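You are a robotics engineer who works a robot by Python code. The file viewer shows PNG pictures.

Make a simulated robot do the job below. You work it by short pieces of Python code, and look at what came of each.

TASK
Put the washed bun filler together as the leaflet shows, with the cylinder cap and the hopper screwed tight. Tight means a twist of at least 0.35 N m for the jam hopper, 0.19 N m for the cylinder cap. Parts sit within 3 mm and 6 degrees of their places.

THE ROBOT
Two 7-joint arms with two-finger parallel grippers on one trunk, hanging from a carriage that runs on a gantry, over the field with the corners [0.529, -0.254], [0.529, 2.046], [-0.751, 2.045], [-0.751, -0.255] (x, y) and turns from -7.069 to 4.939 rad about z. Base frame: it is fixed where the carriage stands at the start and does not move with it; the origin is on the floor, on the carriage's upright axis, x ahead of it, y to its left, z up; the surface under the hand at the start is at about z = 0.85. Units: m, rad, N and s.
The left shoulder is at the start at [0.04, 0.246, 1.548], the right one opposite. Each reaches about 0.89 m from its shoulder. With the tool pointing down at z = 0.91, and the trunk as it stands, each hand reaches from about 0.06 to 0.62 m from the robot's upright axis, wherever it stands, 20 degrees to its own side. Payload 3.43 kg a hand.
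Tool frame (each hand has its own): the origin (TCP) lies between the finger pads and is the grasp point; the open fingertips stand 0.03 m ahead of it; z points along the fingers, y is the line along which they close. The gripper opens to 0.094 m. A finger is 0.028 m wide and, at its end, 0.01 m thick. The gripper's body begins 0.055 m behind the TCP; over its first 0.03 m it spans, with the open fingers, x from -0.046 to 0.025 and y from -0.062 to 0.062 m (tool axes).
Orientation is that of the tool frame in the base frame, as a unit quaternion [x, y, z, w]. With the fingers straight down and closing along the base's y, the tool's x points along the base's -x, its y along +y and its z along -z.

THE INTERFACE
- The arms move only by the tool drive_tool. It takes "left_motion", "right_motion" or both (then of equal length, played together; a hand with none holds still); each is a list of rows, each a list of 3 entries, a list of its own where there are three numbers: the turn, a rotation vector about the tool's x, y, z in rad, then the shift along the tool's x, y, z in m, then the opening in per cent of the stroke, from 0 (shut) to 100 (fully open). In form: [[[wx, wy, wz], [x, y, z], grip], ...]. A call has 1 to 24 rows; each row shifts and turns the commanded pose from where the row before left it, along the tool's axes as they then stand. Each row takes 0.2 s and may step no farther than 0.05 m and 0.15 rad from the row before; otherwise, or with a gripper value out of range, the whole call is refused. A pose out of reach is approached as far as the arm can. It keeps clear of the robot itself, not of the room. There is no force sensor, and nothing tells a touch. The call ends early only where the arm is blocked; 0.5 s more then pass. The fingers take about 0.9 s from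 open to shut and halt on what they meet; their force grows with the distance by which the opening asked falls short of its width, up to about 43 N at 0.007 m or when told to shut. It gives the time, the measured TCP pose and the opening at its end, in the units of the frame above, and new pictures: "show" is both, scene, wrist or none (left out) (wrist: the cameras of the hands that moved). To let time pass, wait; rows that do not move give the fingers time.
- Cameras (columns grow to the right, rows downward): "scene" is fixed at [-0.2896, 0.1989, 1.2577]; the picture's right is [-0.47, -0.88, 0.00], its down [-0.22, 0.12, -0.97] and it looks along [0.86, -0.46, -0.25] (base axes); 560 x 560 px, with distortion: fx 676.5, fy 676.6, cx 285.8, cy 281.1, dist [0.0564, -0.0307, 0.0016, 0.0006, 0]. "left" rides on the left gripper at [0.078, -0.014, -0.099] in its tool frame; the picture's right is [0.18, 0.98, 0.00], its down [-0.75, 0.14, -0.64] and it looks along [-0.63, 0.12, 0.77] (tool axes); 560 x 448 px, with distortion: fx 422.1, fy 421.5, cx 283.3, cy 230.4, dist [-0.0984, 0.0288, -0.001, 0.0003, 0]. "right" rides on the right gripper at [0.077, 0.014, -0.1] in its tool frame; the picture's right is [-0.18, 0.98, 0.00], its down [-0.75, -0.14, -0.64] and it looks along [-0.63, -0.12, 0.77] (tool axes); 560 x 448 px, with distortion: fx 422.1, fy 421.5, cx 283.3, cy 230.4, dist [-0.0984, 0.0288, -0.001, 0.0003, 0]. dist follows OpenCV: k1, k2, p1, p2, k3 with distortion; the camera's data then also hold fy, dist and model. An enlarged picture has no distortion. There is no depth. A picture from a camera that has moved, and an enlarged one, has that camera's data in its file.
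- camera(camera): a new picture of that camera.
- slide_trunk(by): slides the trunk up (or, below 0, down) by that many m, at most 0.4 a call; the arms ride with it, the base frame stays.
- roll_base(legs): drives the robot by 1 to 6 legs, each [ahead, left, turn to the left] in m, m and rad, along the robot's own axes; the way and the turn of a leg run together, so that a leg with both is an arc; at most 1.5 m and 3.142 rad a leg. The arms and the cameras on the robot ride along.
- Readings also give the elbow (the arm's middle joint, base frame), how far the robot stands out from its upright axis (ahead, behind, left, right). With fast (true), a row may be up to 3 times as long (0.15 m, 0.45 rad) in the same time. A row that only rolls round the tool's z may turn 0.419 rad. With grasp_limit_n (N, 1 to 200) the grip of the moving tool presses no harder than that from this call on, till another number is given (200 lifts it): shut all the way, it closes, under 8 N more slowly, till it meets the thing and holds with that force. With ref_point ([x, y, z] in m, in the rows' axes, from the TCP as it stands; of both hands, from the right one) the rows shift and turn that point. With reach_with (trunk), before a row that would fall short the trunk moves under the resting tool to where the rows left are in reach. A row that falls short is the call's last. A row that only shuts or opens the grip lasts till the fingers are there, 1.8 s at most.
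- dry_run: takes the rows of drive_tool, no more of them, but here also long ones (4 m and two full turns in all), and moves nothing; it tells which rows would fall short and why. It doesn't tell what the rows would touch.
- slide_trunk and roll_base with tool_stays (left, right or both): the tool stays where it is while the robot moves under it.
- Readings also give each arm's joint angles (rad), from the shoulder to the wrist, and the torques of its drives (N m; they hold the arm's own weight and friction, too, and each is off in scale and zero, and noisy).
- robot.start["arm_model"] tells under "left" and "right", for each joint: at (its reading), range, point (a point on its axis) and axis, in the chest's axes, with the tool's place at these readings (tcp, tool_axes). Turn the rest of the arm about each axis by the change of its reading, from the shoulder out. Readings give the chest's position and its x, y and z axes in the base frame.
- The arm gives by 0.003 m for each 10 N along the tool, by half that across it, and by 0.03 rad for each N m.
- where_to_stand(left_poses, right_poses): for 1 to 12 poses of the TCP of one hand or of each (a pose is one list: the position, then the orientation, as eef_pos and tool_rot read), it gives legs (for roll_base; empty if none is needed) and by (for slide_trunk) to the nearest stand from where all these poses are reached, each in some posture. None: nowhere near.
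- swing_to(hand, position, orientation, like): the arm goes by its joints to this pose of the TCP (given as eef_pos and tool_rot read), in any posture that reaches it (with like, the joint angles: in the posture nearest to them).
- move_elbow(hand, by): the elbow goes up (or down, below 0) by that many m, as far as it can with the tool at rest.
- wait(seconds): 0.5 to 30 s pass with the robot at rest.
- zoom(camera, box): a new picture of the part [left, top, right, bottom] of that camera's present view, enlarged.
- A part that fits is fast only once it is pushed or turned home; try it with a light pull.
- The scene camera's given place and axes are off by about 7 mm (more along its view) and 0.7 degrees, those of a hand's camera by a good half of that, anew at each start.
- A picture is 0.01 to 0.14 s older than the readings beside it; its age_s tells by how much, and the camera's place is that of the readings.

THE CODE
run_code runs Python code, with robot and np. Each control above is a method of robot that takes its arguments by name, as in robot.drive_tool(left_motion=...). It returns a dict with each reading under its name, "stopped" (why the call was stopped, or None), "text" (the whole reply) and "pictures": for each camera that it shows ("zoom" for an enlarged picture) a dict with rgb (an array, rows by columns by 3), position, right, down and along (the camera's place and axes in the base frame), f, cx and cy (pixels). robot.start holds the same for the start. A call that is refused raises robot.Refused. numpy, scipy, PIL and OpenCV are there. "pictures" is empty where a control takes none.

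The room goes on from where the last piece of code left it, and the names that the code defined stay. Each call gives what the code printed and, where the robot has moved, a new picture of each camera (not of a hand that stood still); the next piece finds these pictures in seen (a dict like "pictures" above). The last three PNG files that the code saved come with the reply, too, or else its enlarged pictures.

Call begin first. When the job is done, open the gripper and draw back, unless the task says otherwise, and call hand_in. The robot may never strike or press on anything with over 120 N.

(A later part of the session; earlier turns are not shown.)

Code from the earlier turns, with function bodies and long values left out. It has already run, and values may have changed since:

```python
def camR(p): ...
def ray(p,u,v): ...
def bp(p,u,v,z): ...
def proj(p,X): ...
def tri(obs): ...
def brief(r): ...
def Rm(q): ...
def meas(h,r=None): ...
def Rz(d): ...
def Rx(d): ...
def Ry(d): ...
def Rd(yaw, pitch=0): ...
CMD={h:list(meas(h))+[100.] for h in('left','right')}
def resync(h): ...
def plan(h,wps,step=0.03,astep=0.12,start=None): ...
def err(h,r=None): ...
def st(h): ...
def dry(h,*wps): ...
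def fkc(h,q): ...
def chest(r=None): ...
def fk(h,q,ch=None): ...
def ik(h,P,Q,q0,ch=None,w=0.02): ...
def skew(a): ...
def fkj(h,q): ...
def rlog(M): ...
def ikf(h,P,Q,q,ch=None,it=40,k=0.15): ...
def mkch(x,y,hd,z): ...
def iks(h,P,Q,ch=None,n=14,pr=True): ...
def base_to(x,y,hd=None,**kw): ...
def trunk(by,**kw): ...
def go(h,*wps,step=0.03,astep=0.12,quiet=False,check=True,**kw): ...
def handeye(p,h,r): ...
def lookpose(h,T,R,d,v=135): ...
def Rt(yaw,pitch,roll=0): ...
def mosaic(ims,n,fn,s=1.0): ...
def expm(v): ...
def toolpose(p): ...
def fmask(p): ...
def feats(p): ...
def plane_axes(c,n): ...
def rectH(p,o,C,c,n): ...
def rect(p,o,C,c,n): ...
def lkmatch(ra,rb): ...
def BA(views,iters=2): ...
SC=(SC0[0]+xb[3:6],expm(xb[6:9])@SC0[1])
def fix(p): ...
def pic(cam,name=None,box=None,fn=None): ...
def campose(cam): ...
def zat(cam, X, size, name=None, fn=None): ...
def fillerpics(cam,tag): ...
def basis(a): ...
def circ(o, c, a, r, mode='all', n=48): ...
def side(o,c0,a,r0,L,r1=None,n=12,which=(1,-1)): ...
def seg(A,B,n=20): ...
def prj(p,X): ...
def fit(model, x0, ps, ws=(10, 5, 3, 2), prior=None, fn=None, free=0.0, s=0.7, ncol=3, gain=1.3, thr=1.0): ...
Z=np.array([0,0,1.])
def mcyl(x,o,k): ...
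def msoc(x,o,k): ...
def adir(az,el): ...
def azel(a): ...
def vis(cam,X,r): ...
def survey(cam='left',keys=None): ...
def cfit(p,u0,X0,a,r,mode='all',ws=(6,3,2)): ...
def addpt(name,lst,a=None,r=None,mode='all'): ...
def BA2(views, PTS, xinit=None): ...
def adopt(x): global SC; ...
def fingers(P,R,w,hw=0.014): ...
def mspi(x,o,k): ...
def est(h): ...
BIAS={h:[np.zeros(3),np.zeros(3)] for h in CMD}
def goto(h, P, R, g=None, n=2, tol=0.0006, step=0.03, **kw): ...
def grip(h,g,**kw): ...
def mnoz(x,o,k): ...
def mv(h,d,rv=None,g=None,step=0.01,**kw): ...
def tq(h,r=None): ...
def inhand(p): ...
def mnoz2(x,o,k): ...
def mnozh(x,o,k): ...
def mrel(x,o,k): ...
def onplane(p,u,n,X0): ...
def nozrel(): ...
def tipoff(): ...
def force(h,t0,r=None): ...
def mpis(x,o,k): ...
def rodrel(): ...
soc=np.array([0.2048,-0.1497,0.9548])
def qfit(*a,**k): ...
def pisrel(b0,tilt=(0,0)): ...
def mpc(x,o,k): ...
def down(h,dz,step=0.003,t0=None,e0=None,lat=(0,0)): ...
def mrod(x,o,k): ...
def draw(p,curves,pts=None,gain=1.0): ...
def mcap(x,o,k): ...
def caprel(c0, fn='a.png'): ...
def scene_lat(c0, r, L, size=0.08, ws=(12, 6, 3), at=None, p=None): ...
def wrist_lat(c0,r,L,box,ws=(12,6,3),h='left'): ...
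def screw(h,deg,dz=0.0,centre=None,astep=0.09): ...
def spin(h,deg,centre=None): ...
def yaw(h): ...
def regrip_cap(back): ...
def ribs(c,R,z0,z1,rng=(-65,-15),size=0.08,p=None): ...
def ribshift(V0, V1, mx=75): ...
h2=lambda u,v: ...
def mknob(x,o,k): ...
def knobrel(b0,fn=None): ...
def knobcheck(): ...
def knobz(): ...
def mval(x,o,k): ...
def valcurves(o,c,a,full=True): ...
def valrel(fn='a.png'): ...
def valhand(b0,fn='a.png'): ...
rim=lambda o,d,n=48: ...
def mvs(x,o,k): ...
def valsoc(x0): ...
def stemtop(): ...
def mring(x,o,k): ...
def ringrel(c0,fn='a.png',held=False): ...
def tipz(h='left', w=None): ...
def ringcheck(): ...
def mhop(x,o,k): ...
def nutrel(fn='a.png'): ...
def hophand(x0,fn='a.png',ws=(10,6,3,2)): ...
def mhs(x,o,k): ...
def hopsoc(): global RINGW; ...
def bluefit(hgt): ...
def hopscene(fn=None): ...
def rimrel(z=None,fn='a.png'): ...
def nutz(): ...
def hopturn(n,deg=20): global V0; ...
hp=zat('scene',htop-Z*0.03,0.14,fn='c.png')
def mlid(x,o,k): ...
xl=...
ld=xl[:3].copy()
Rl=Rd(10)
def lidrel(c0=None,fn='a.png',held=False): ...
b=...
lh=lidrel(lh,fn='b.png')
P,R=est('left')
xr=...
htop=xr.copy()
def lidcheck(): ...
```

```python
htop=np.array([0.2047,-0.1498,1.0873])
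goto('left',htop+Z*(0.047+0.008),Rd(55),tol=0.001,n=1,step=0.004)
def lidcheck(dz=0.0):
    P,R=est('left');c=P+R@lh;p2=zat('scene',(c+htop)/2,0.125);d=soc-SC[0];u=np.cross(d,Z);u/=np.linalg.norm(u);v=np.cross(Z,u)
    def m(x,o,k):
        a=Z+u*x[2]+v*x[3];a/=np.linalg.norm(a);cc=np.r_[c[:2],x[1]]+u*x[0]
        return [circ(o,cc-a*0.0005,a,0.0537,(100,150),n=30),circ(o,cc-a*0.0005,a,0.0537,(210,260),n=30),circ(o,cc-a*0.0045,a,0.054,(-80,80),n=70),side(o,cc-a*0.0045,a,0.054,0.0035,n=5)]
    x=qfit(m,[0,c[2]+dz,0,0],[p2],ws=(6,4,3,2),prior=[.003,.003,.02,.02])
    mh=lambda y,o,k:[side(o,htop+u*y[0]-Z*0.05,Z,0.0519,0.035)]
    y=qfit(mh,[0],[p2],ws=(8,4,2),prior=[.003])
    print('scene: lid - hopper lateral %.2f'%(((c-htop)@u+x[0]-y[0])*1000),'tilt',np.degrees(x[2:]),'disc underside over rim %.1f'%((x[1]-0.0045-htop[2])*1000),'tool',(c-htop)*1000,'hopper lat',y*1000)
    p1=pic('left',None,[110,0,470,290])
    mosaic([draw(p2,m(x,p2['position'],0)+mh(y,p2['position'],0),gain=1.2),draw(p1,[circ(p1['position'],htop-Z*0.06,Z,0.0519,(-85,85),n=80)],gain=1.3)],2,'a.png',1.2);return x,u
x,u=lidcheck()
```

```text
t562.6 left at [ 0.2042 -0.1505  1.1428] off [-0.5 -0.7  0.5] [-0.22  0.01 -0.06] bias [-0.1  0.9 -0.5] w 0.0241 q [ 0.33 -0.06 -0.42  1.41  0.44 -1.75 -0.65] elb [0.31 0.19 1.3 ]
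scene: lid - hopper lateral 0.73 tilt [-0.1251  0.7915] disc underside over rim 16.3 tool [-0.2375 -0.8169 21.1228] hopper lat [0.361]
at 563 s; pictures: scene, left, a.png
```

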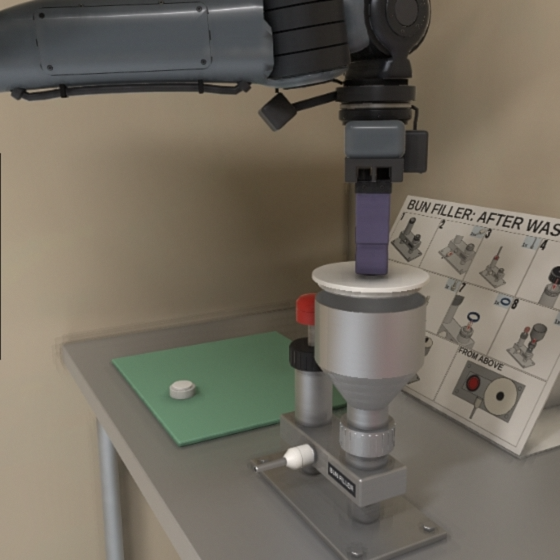

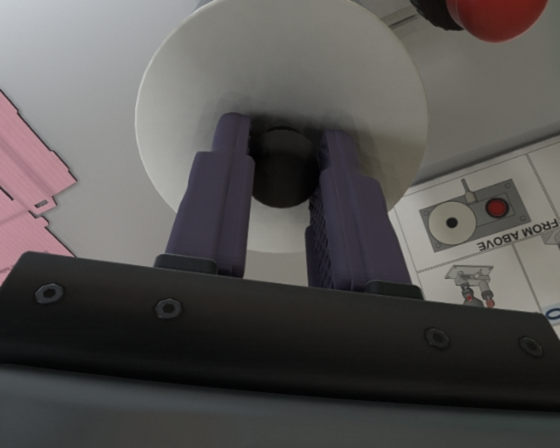

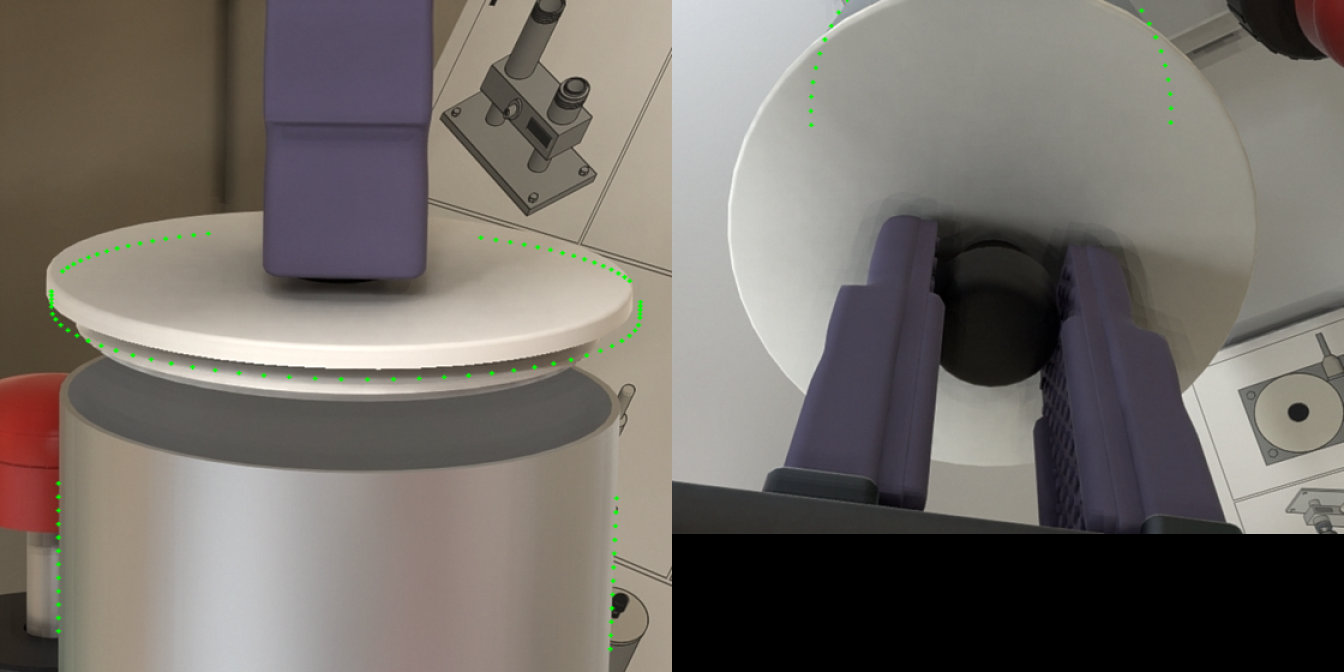

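```python
x,u=lidcheck(0.003)
P,R=est('left');DZ=x[1]-(P+R@lh)[2];print(DZ)
mv('left',[0.0001,0.0002,-0.008],step=0.002)
x,u=lidcheck(DZ)
```

```text
scene: lid - hopper lateral -0.18 tilt [ 0.3694 -0.0971] disc underside over rim 19.0 tool [-0.2375 -0.8169 21.1228] hopper lat [0.3628]
0.0023665029603703314
t563.9 left cmd [ 0.2049 -0.1505  1.1348] err mm [-1.6 -1.  -0.6] deg [-0.38  0.21 -0.1 ] w 0.0241 q [ 0.32 -0.07 -0.41  1.39  0.44 -1.72 -0.65] elb [0.31 0.19 1.3 ]
scene: lid - hopper lateral -0.60 tilt [0.4876 0.0185] disc underside over rim 10.4 tool [-0.4285 -1.0021 12.86  ] hopper lat [0.3139]
at 564 s; pictures: scene, left, a.png
```

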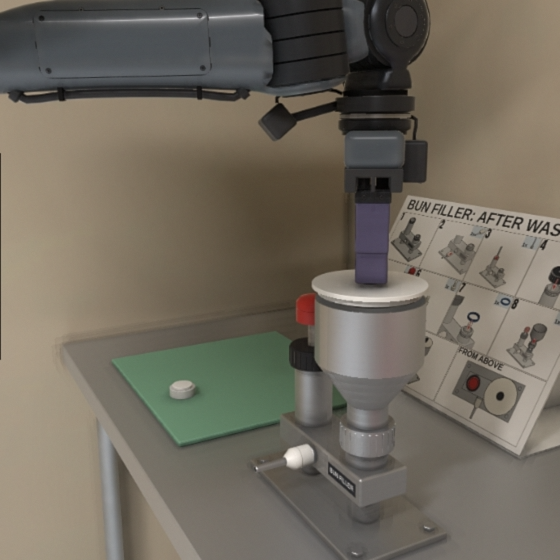

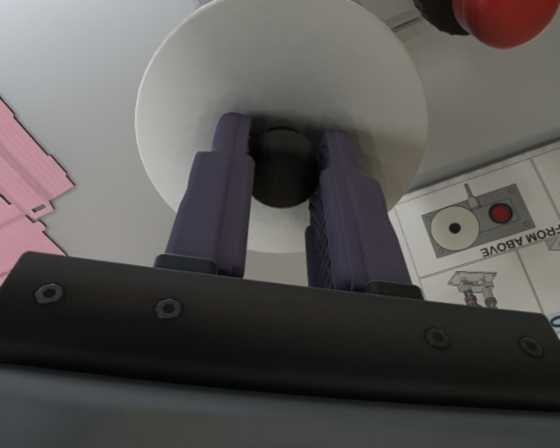

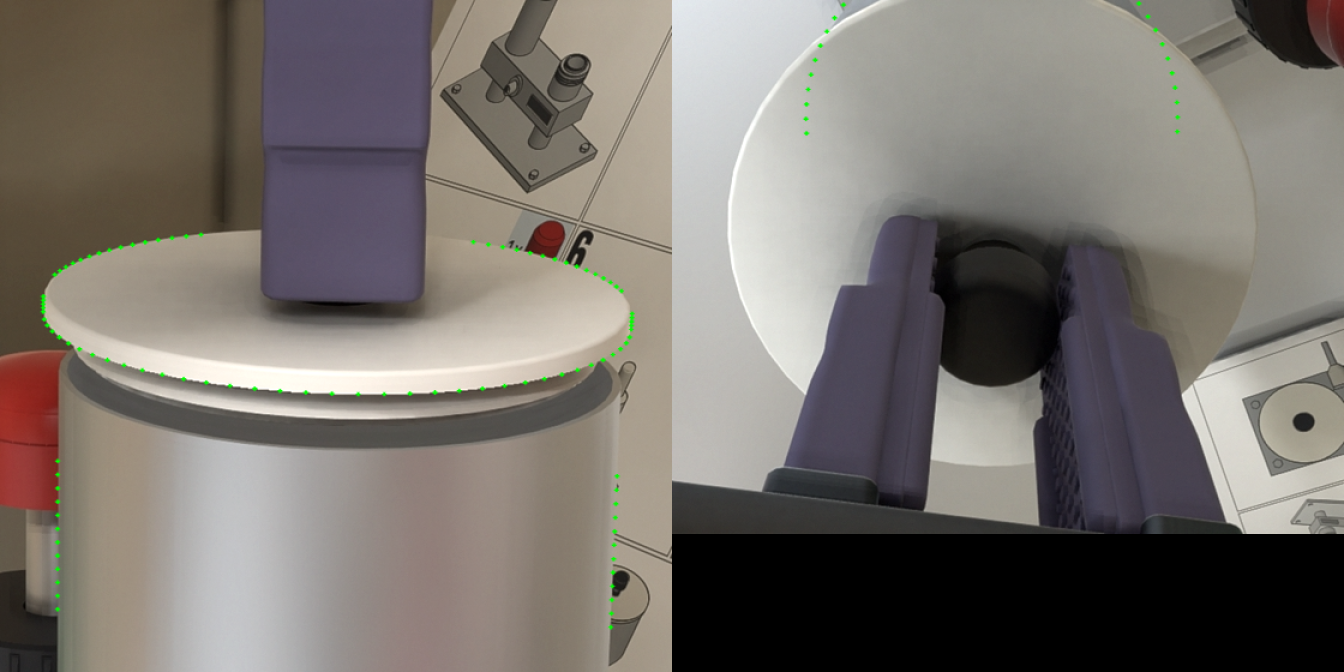

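```python
mv('left',u*0.0003-Z*0.001,rv=0.4*np.cross(u,Z),step=0.002)
t0p=tq('left');e0=est('left')[0]-CMD['left'][0];x,u=lidcheck(DZ)
for i in range(10):
    lag,F=down('left',0.002,0.001,t0p,e0);x,u=lidcheck(DZ)
    if lag[2]>6.5: break
```

```text
t564.2 left cmd [ 0.2048 -0.1507  1.1338] err mm [-1.6 -0.8  0.5] deg [-0.05 -0.02 -0.1 ] w 0.0241 q [ 0.32 -0.07 -0.41  1.39  0.44 -1.72 -0.65] elb [0.31 0.19 1.3 ]
scene: lid - hopper lateral -0.49 tilt [0.4588 0.0144] disc underside over rim 10.6 tool [-0.5378 -1.0187 12.9712] hopper lat [0.3095]
z 1.1320 xy [ 0.2042 -0.1496] lag [ 0.3  1.1 -0.6] F [-0.4 -0.2  0.3] w 0.0241
scene: lid - hopper lateral -0.32 tilt [0.438  0.0307] disc underside over rim 8.9 tool [-0.1496  0.099  10.3468] hopper lat [0.3351]
z 1.1308 xy [ 0.2043 -0.15  ] lag [0.4 0.7 0.2] F [-0.3 -0.2 -0.5] w 0.0241
scene: lid - hopper lateral -0.43 tilt [0.4486 0.0511] disc underside over rim 6.8 tool [-0.1222 -0.2943  9.2056] hopper lat [0.311]
z 1.1295 xy [ 0.2041 -0.1504] lag [0.2 0.3 0.9] F [ 0.6 -1.1 -2.4] w 0.0241
scene: lid - hopper lateral -0.28 tilt [ 0.5779 -0.0592] disc underside over rim 5.4 tool [-0.241  -0.6722  7.8594] hopper lat [0.3447]
z 1.1260 xy [ 0.2039 -0.1505] lag [ 0.   0.2 -0.6] F [ 1.4 -0.4 -0.2] w 0.0241
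scene: lid - hopper lateral 0.05 tilt [0.5155 0.1   ] disc underside over rim 2.0 tool [-0.5745 -0.7223  4.3616] hopper lat [0.3538]
z 1.1242 xy [ 0.2035 -0.1505] lag [-0.4  0.2 -0.4] F [ 2.3 -1.1 -1.3] w 0.0241
scene: lid - hopper lateral 0.05 tilt [0.4913 0.1231] disc underside over rim 0.7 tool [-0.9736 -0.7667  2.5413] hopper lat [0.2948]
z 1.1232 xy [ 0.2038 -0.1504] lag [-0.1  0.3  0.6] F [-0.  -4.3 -7.4] w 0.0241
scene: lid - hopper lateral 0.23 tilt [0.3112 0.2133] disc underside over rim -0.0 tool [-0.8023 -0.7259  1.5469] hopper lat [0.328]
z 1.1231 xy [ 0.2038 -0.1505] lag [-0.1  0.2  2.5] F [ -0.1  -6.2 -10.1] w 0.0241
scene: lid - hopper lateral 0.24 tilt [0.1848 0.3053] disc underside over rim -0.2 tool [-0.7895 -0.8216  1.4768] hopper lat [0.3198]
z 1.1231 xy [ 0.2038 -0.1506] lag [-0.1  0.   4.5] F [  0.1 -10.  -16.1] w 0.0241
scene: lid - hopper lateral 0.40 tilt [0.2043 0.2837] disc underside over rim -0.2 tool [-0.774  -0.9029  1.463 ] hopper lat [0.3439]
z 1.1234 xy [ 0.2037 -0.1502] lag [-0.2  0.5  6.7] F [ -2.2 -11.1 -19.5] w 0.0241
scene: lid - hopper lateral 0.51 tilt [0.2307 0.3125] disc underside over rim -0.1 tool [-0.9011 -0.41    1.7177] hopper lat [0.3435]
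at 569 s; pictures: scene, left, a.png
```

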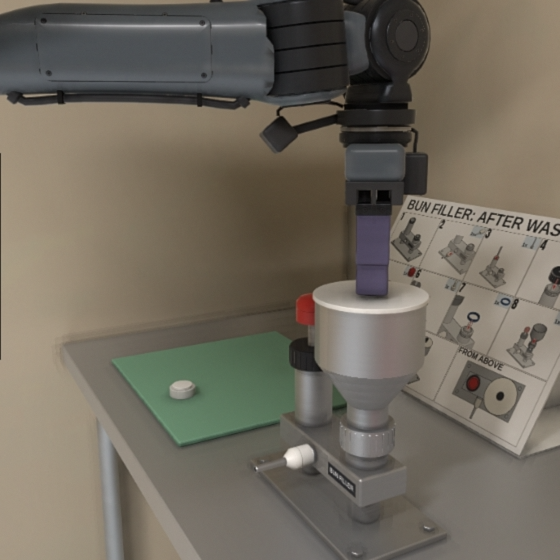

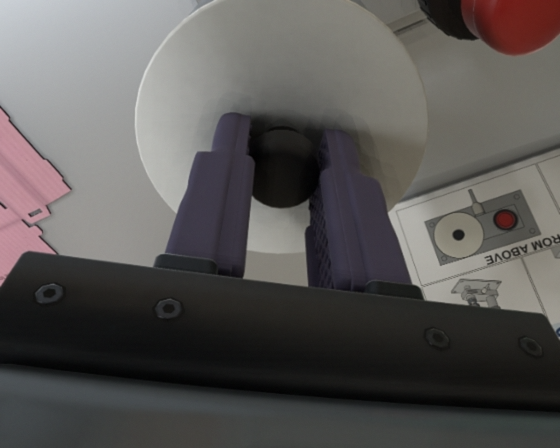

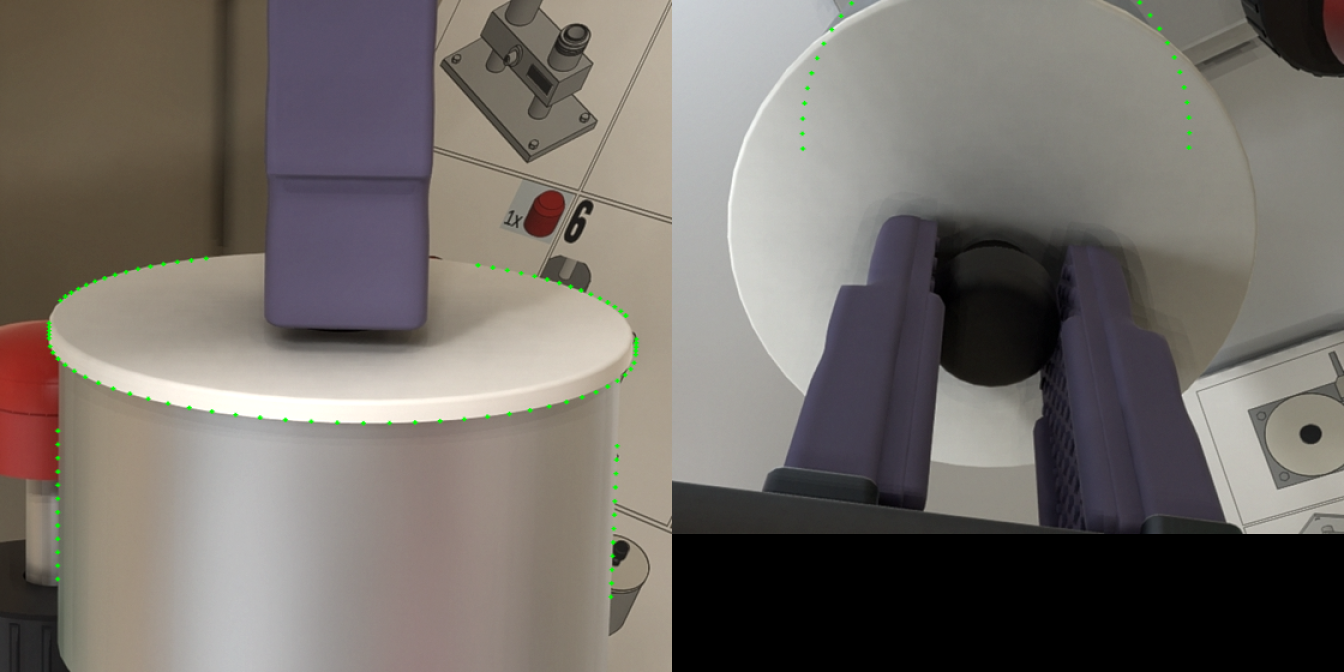

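```python
down('left',-0.0035,0.003,t0p,e0)
down('left',-0.003,0.003,t0p,e0)
lidcheck(DZ)
grip('left',55)
print(est('left')[0])
lidcheck(DZ)
```

```text
z 1.1234 xy [ 0.2036 -0.1502] lag [-0.3  0.5  3.3] F [  0.8  -7.3 -10. ] w 0.0241
z 1.1234 xy [ 0.2036 -0.1502] lag [-0.3  0.5  0.3] F [ 0.5 -6.3 -4.3] w 0.0241
scene: lid - hopper lateral 0.54 tilt [0.2123 0.3409] disc underside over rim -0.1 tool [-0.906  -0.4362  1.7272] hopper lat [0.3111]
grip 0.0513 None
[ 0.205  -0.1513  1.1232]
scene: lid - hopper lateral 0.35 tilt [0.1813 0.2378] disc underside over rim -0.6 tool [ 0.5192 -1.5469  1.5147] hopper lat [0.3151]
at 571 s; pictures: scene, left, a.png
```

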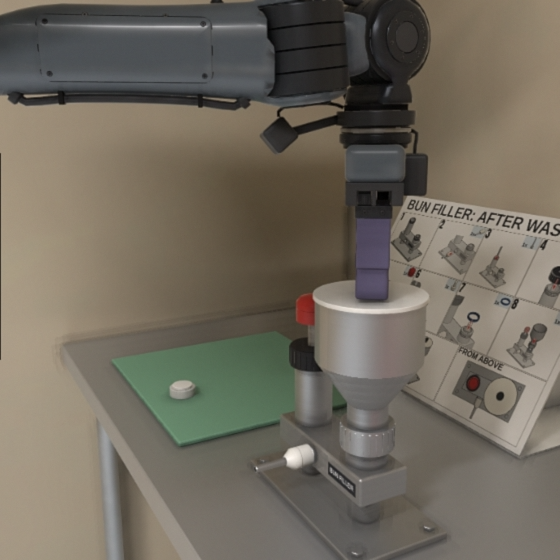

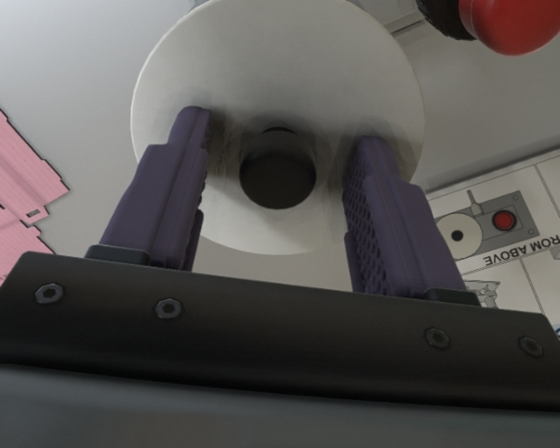

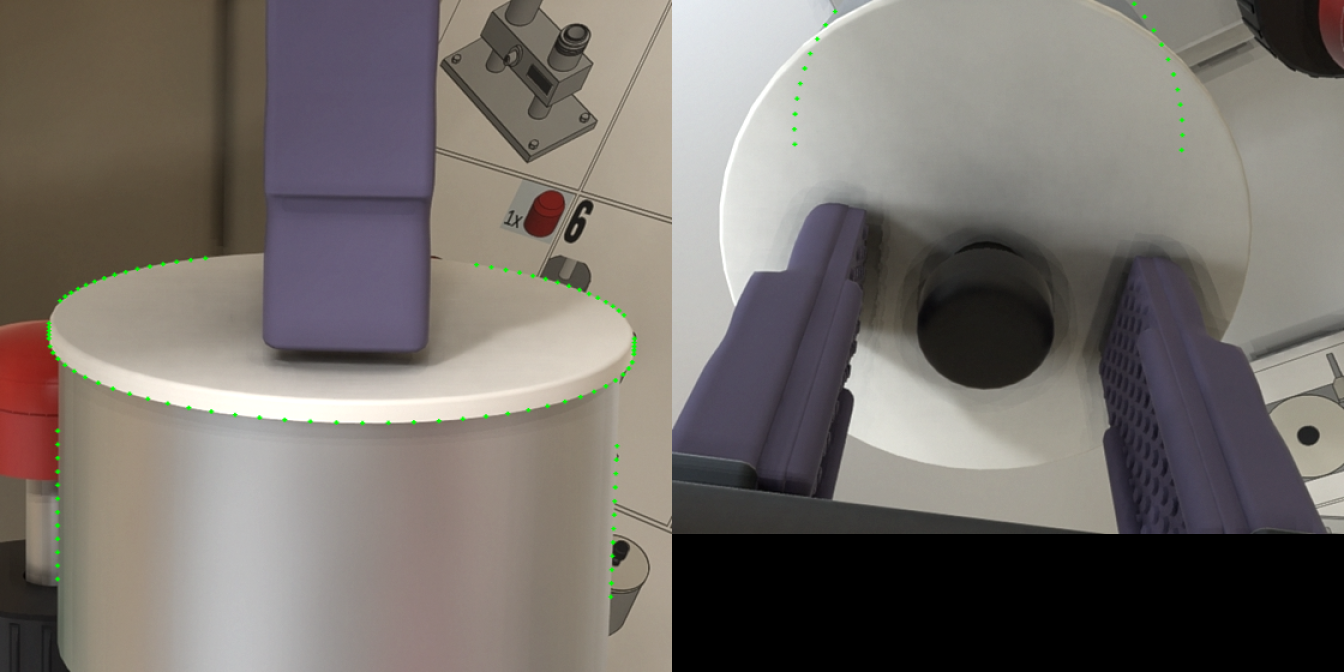

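```python
mv('left',[0,0,0.045],step=0.008)
print(est('left')[0])
grip('left',100)
```

```text
t572.8 left cmd [ 0.2048 -0.1507  1.1673] err mm [-1.6  0.   0.2] deg [ 0.1  -0.07  0.16] w 0.0513 q [ 0.35 -0.04 -0.46  1.46  0.51 -1.82 -0.68] elb [0.32 0.18 1.3 ]
[ 0.2033 -0.15    1.1673]
grip 0.094 None
at 574 s; pictures: scene, left
```

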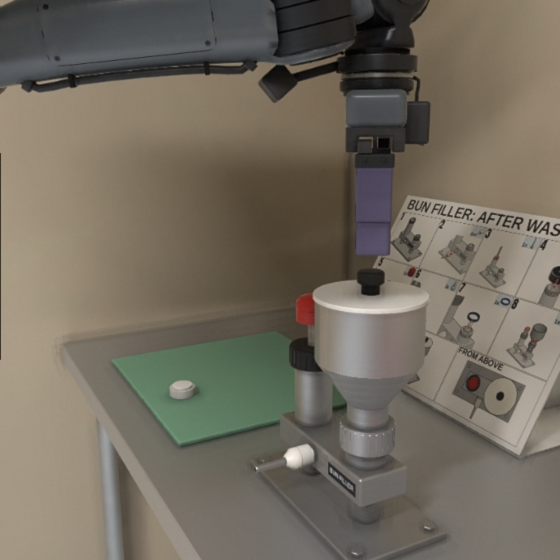

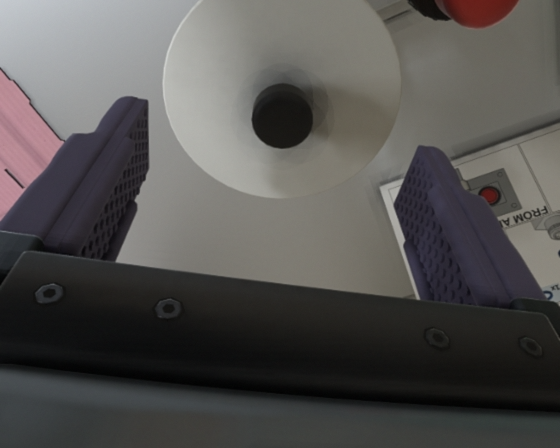

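```python
try:
    mv('left',[0.03,0.10,0.01],step=0.015)
except Exception as e:
    print('ERR',e)
print(est('left')[0])
a=robot.zoom(camera='scene',box=[240,255,450,465])['pictures']['zoom']['rgb']
b=robot.zoom(camera='scene',box=[240,380,420,560])['pictures']['zoom']['rgb']
c=robot.zoom(camera='scene',box=[330,190,560,460])['pictures']['zoom']['rgb']
from PIL import Image
Image.fromarray(a).save('f1.png');Image.fromarray(b).save('f2.png');Image.fromarray(c).save('f3.png')
```

```text
left hand would fall short: row 3, 4, 5, 6, 7 (row 3: the arm would meet the robot's body; short by 0.014 m and 0.0 rad; another posture of the arm reaches the last pose; with reach_with the robot looks for a place from which the rows are in reach)
ERR dry run fails
[ 0.2033 -0.1499  1.1674]
at 574 s; pictures: scene, f1.png, f2.png, f3.png
```

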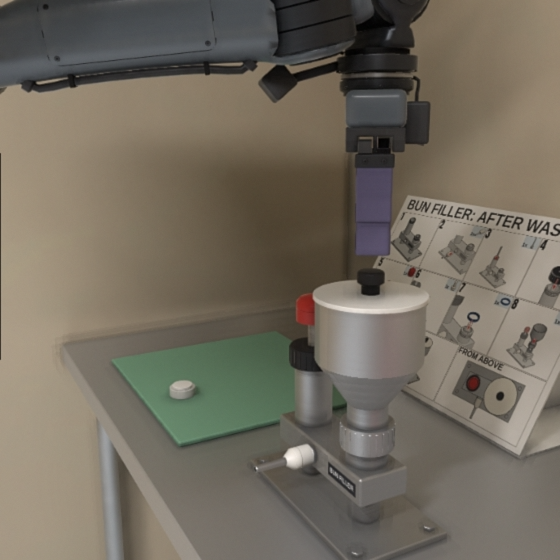

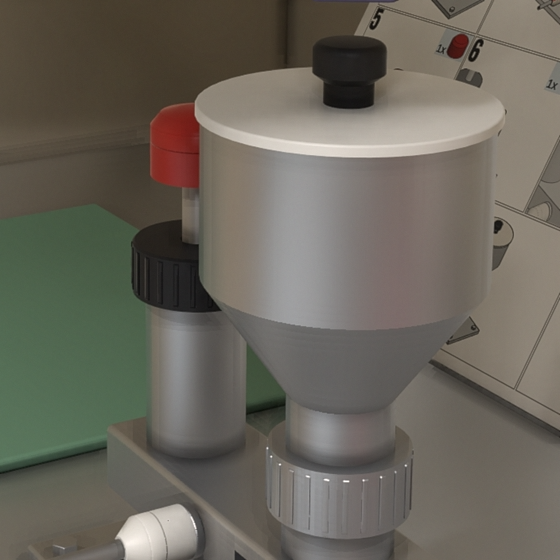

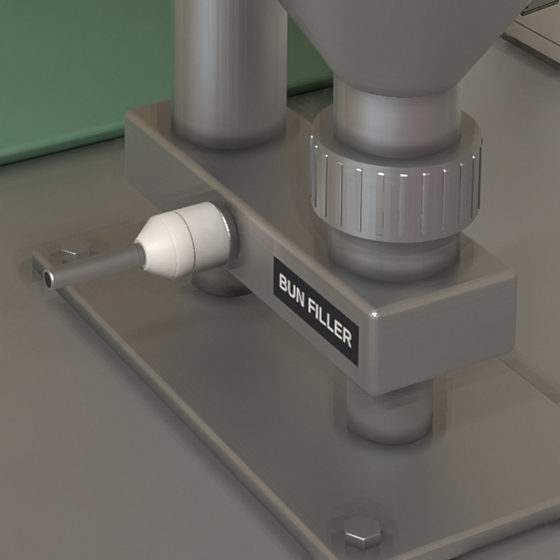

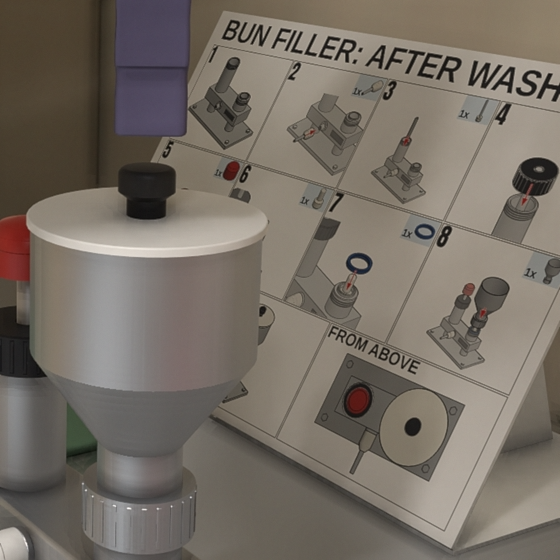

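```python
P0=CMD['left'][0].copy()
try:
    go('left',(P0+[0,0,0.0],Rd(-10,0),100),step=0.015)
    go('left',(P0+[0.06,0.14,0.05],Rd(-10,0),100),step=0.02)
except Exception as e:
    print('ERR',e)
print(est('left')[0])
```

```text
t576.0 left cmd [ 0.2048 -0.1507  1.1673] err mm [-0.8 -1.   0.1] deg [-0.08  0.35 -0.1 ] w 0.094 q [ 0.31 -0.1  -0.28  1.49 -0.01 -1.8  -1.45] elb [0.31 0.2  1.3 ]
left hand would fall short: row 9 (row 9: joint 6 at its end (1 is at the shoulder); short by 0.013 m and 0.0 rad; another posture of the arm reaches the last pose; with reach_with the robot looks for a place from which the rows are in reach)
ERR dry run fails
[ 0.2045 -0.1511  1.1674]
at 576 s; pictures: scene, left
```

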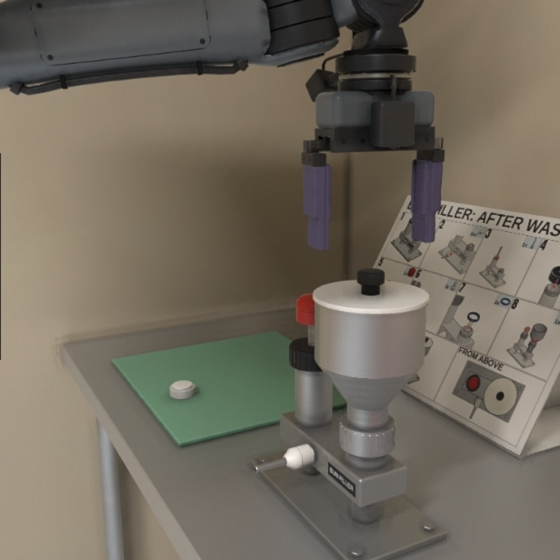

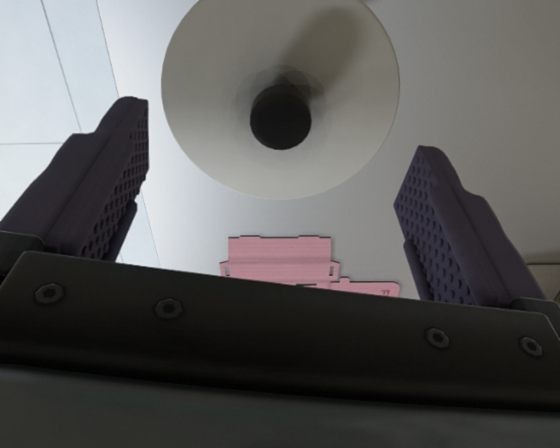

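```python
try:
    go('left',(P0+[0.07,0.15,0.0],Rd(-10,0),100),step=0.02)
except Exception as e:
    print('ERR',e)
print(est('left')[0])
```

```text
t578.3 left cmd [ 0.2748 -0.0007  1.1673] err mm [-1.6 -0.5 -0.6] deg [-0.21  0.25  0.02] w 0.094 q [-0.14  0.04 -0.24  2.03  0.02 -1.88 -1.54] elb [0.35 0.34 1.28]
[ 0.2733 -0.0015  1.1662]
at 578 s; pictures: scene, left
```

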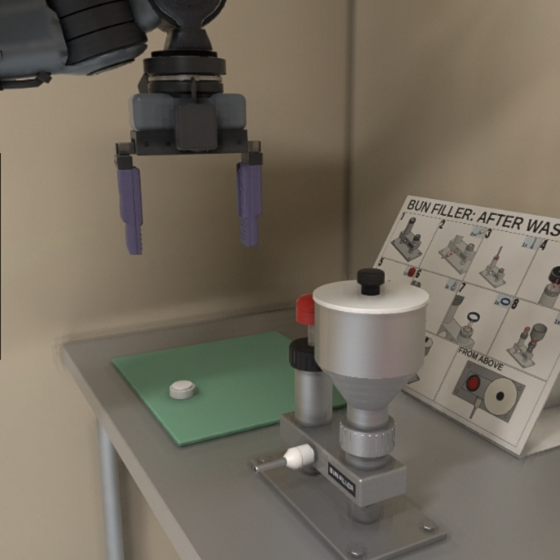

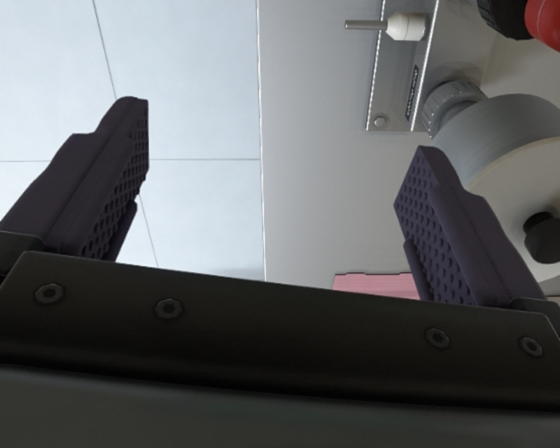

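```python
robot.wait(seconds=3)
now=robot.camera(camera='scene')['pictures']['scene']['rgb']
s0=robot.start['pictures']['scene']['rgb']
Image.fromarray(np.hstack([s0,now])).save('cmp.png')
try:
    print(nutz())
except Exception as e:
    print('nutz',e)
z=robot.zoom(camera='left',box=[330,0,560,150])['pictures']['zoom']['rgb']
Image.fromarray(z).save('f2.png')
```

```text
(array([0.9373, 0.0003]), {'position': array([-0.3003,  0.2042,  1.2549]), 'right': array([-0.4677, -0.8838, -0.0097]), 'down': array([-0.2078,  0.1207, -0.9707]), 'along': array([ 0.8591, -0.452 , -0.2401]), 'f': 4694.5, 'cx': -277.6, 'cy': -751.0, 'age_s': 0.047, 'rgb': array([[[102,  99,  93],
        [102,  98,  93],
        [100,  96,  92],
        ...,
        [111, 103,  90],
        [110, 102,  90],
        [109, 101,  88]],

       [[101,  97,  92],
        [101,  97,  91],
        [100,  96,  91],
        ...,
        [110, 101,  89],
        [110, 101,  90],
        [109, 101,  90]],

       [[101,  97,  92],
        [101,  98,  93],
        [100,  97,  91],
        ...,
        [110, 101,  90],
        [111, 101,  91],
        [110, 101,  91]],

       ...,

       [[103, 101,  98],
        [101,  99,  96],
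        [102, 100,  97],
        ...,
        [119, 113, 104],
        [121, 115, 105],
        [120, 114, 105]],

       [[101,  99,  95],
        [102, 100,  97],
        [102, 100,  97],
        ...,
        [118, 113, 103],
        [118, 113, 103],
        [118, 113, 103]],

       [[102, 100,  96],
        [102, 101,  96],
        [100,  99,  95],
        ...,
        [119, 114, 105],
        [117, 112, 103],
        [118, 113, 104]]], shape=(560, 560, 3), dtype=uint8), 'cam': 'scene', 'raw': {'position': array([-0.2896,  0.1989,  1.2577]), 'right': array([-0.4711, -0.8821,  0.    ]), 'down': array([-0.2162,  0.1155, -0.9695]), 'along': array([ 0.8552, -0.4567, -0.2451]), 'f': 4694.5, 'cx': -277.6, 'cy': -751.0, 'age_s': 0.047, 'rgb': array([[[102,  99,  93],
        [102,  98,  93],
        [100,  96,  92],
        ...,
        [111, 103,  90],
        [110, 102,  90],
        [109, 101,  88]],

       [[101,  97,  92],
        [101,  97,  91],
        [100,  96,  91],
        ...,
        [110, 101,  89],
        [110, 101,  90],
        [109, 101,  90]],

       [[101,  97,  92],
        [101,  98,  93],
        [100,  97,  91],
        ...,
        [110, 101,  90],
        [111, 101,  91],
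        [110, 101,  91]],

       ...,

       [[103, 101,  98],
        [101,  99,  96],
        [102, 100,  97],
        ...,
        [119, 113, 104],
        [121, 115, 105],
        [120, 114, 105]],

       [[101,  99,  95],
        [102, 100,  97],
        [102, 100,  97],
        ...,
        [118, 113, 103],
        [118, 113, 103],
        [118, 113, 103]],

       [[102, 100,  96],
        [102, 101,  96],
        [100,  99,  95],
        ...,
        [119, 114, 105],
        [117, 112, 103],
        [118, 113, 104]]], shape=(560, 560, 3), dtype=uint8), 'cam': 'scene'}}, array([[[102,  99,  93],
        [102,  98,  93],
        [100,  96,  92],
        ...,
        [111, 103,  90],
        [110, 102,  90],
        [109, 101,  88]],

       [[101,  97,  92],
        [101,  97,  91],
        [100,  96,  91],
        ...,
        [110, 101,  89],
        [110, 101,  90],
        [109, 101,  90]],

       [[101,  97,  92],
        [101,  98,  93],
        [100,  97,  91],
        ...,
        [110, 101,  90],
        [111, 101,  91],
        [110, 101,  91]],

       ...,

       [[103, 101,  98],
        [101,  99,  96],
        [102, 100,  97],
        ...,
        [119, 113, 104],
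        [121, 115, 105],
        [120, 114, 105]],

       [[101,  99,  95],
        [102, 100,  97],
        [102, 100,  97],
        ...,
        [118, 113, 103],
        [118, 113, 103],
        [118, 113, 103]],

       [[102, 100,  96],
        [102, 101,  96],
        [100,  99,  95],
        ...,
        [119, 114, 105],
        [117, 112, 103],
        [118, 113, 104]]], shape=(560, 560, 3), dtype=uint8))
at 581 s; pictures: scene, cmp.png, f2.png
```

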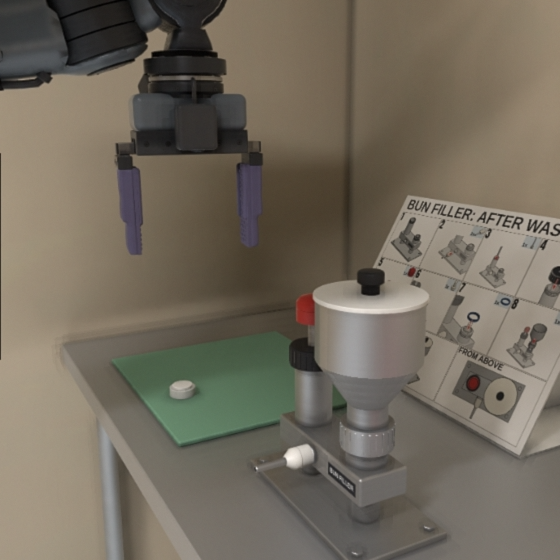

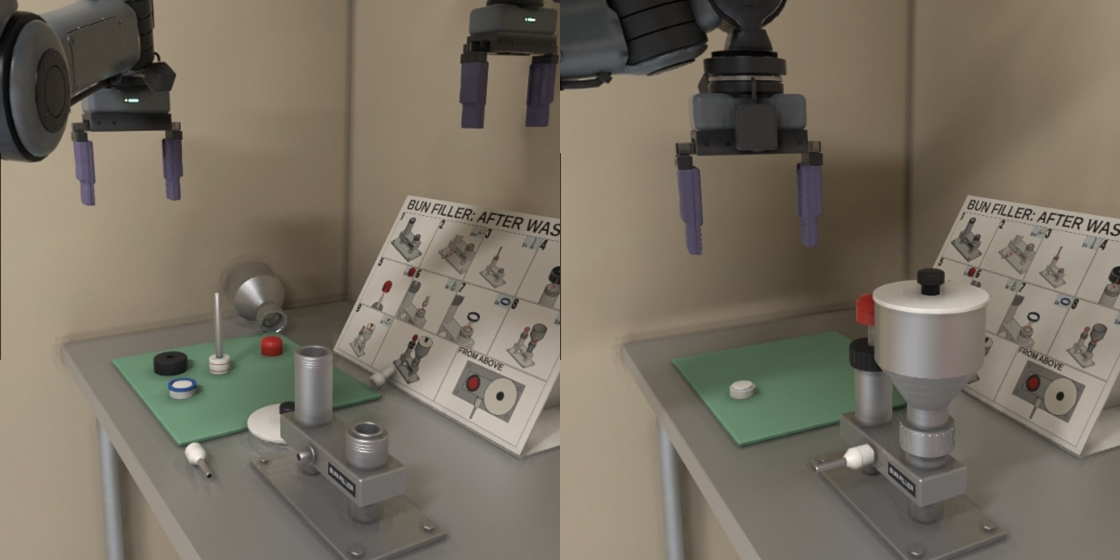

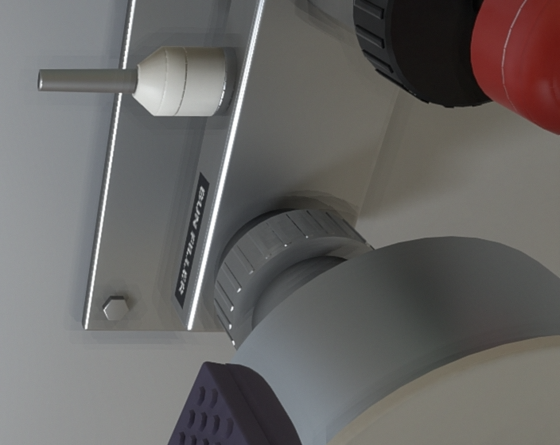

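Request:
hand_in()

```text
Handed in.
```

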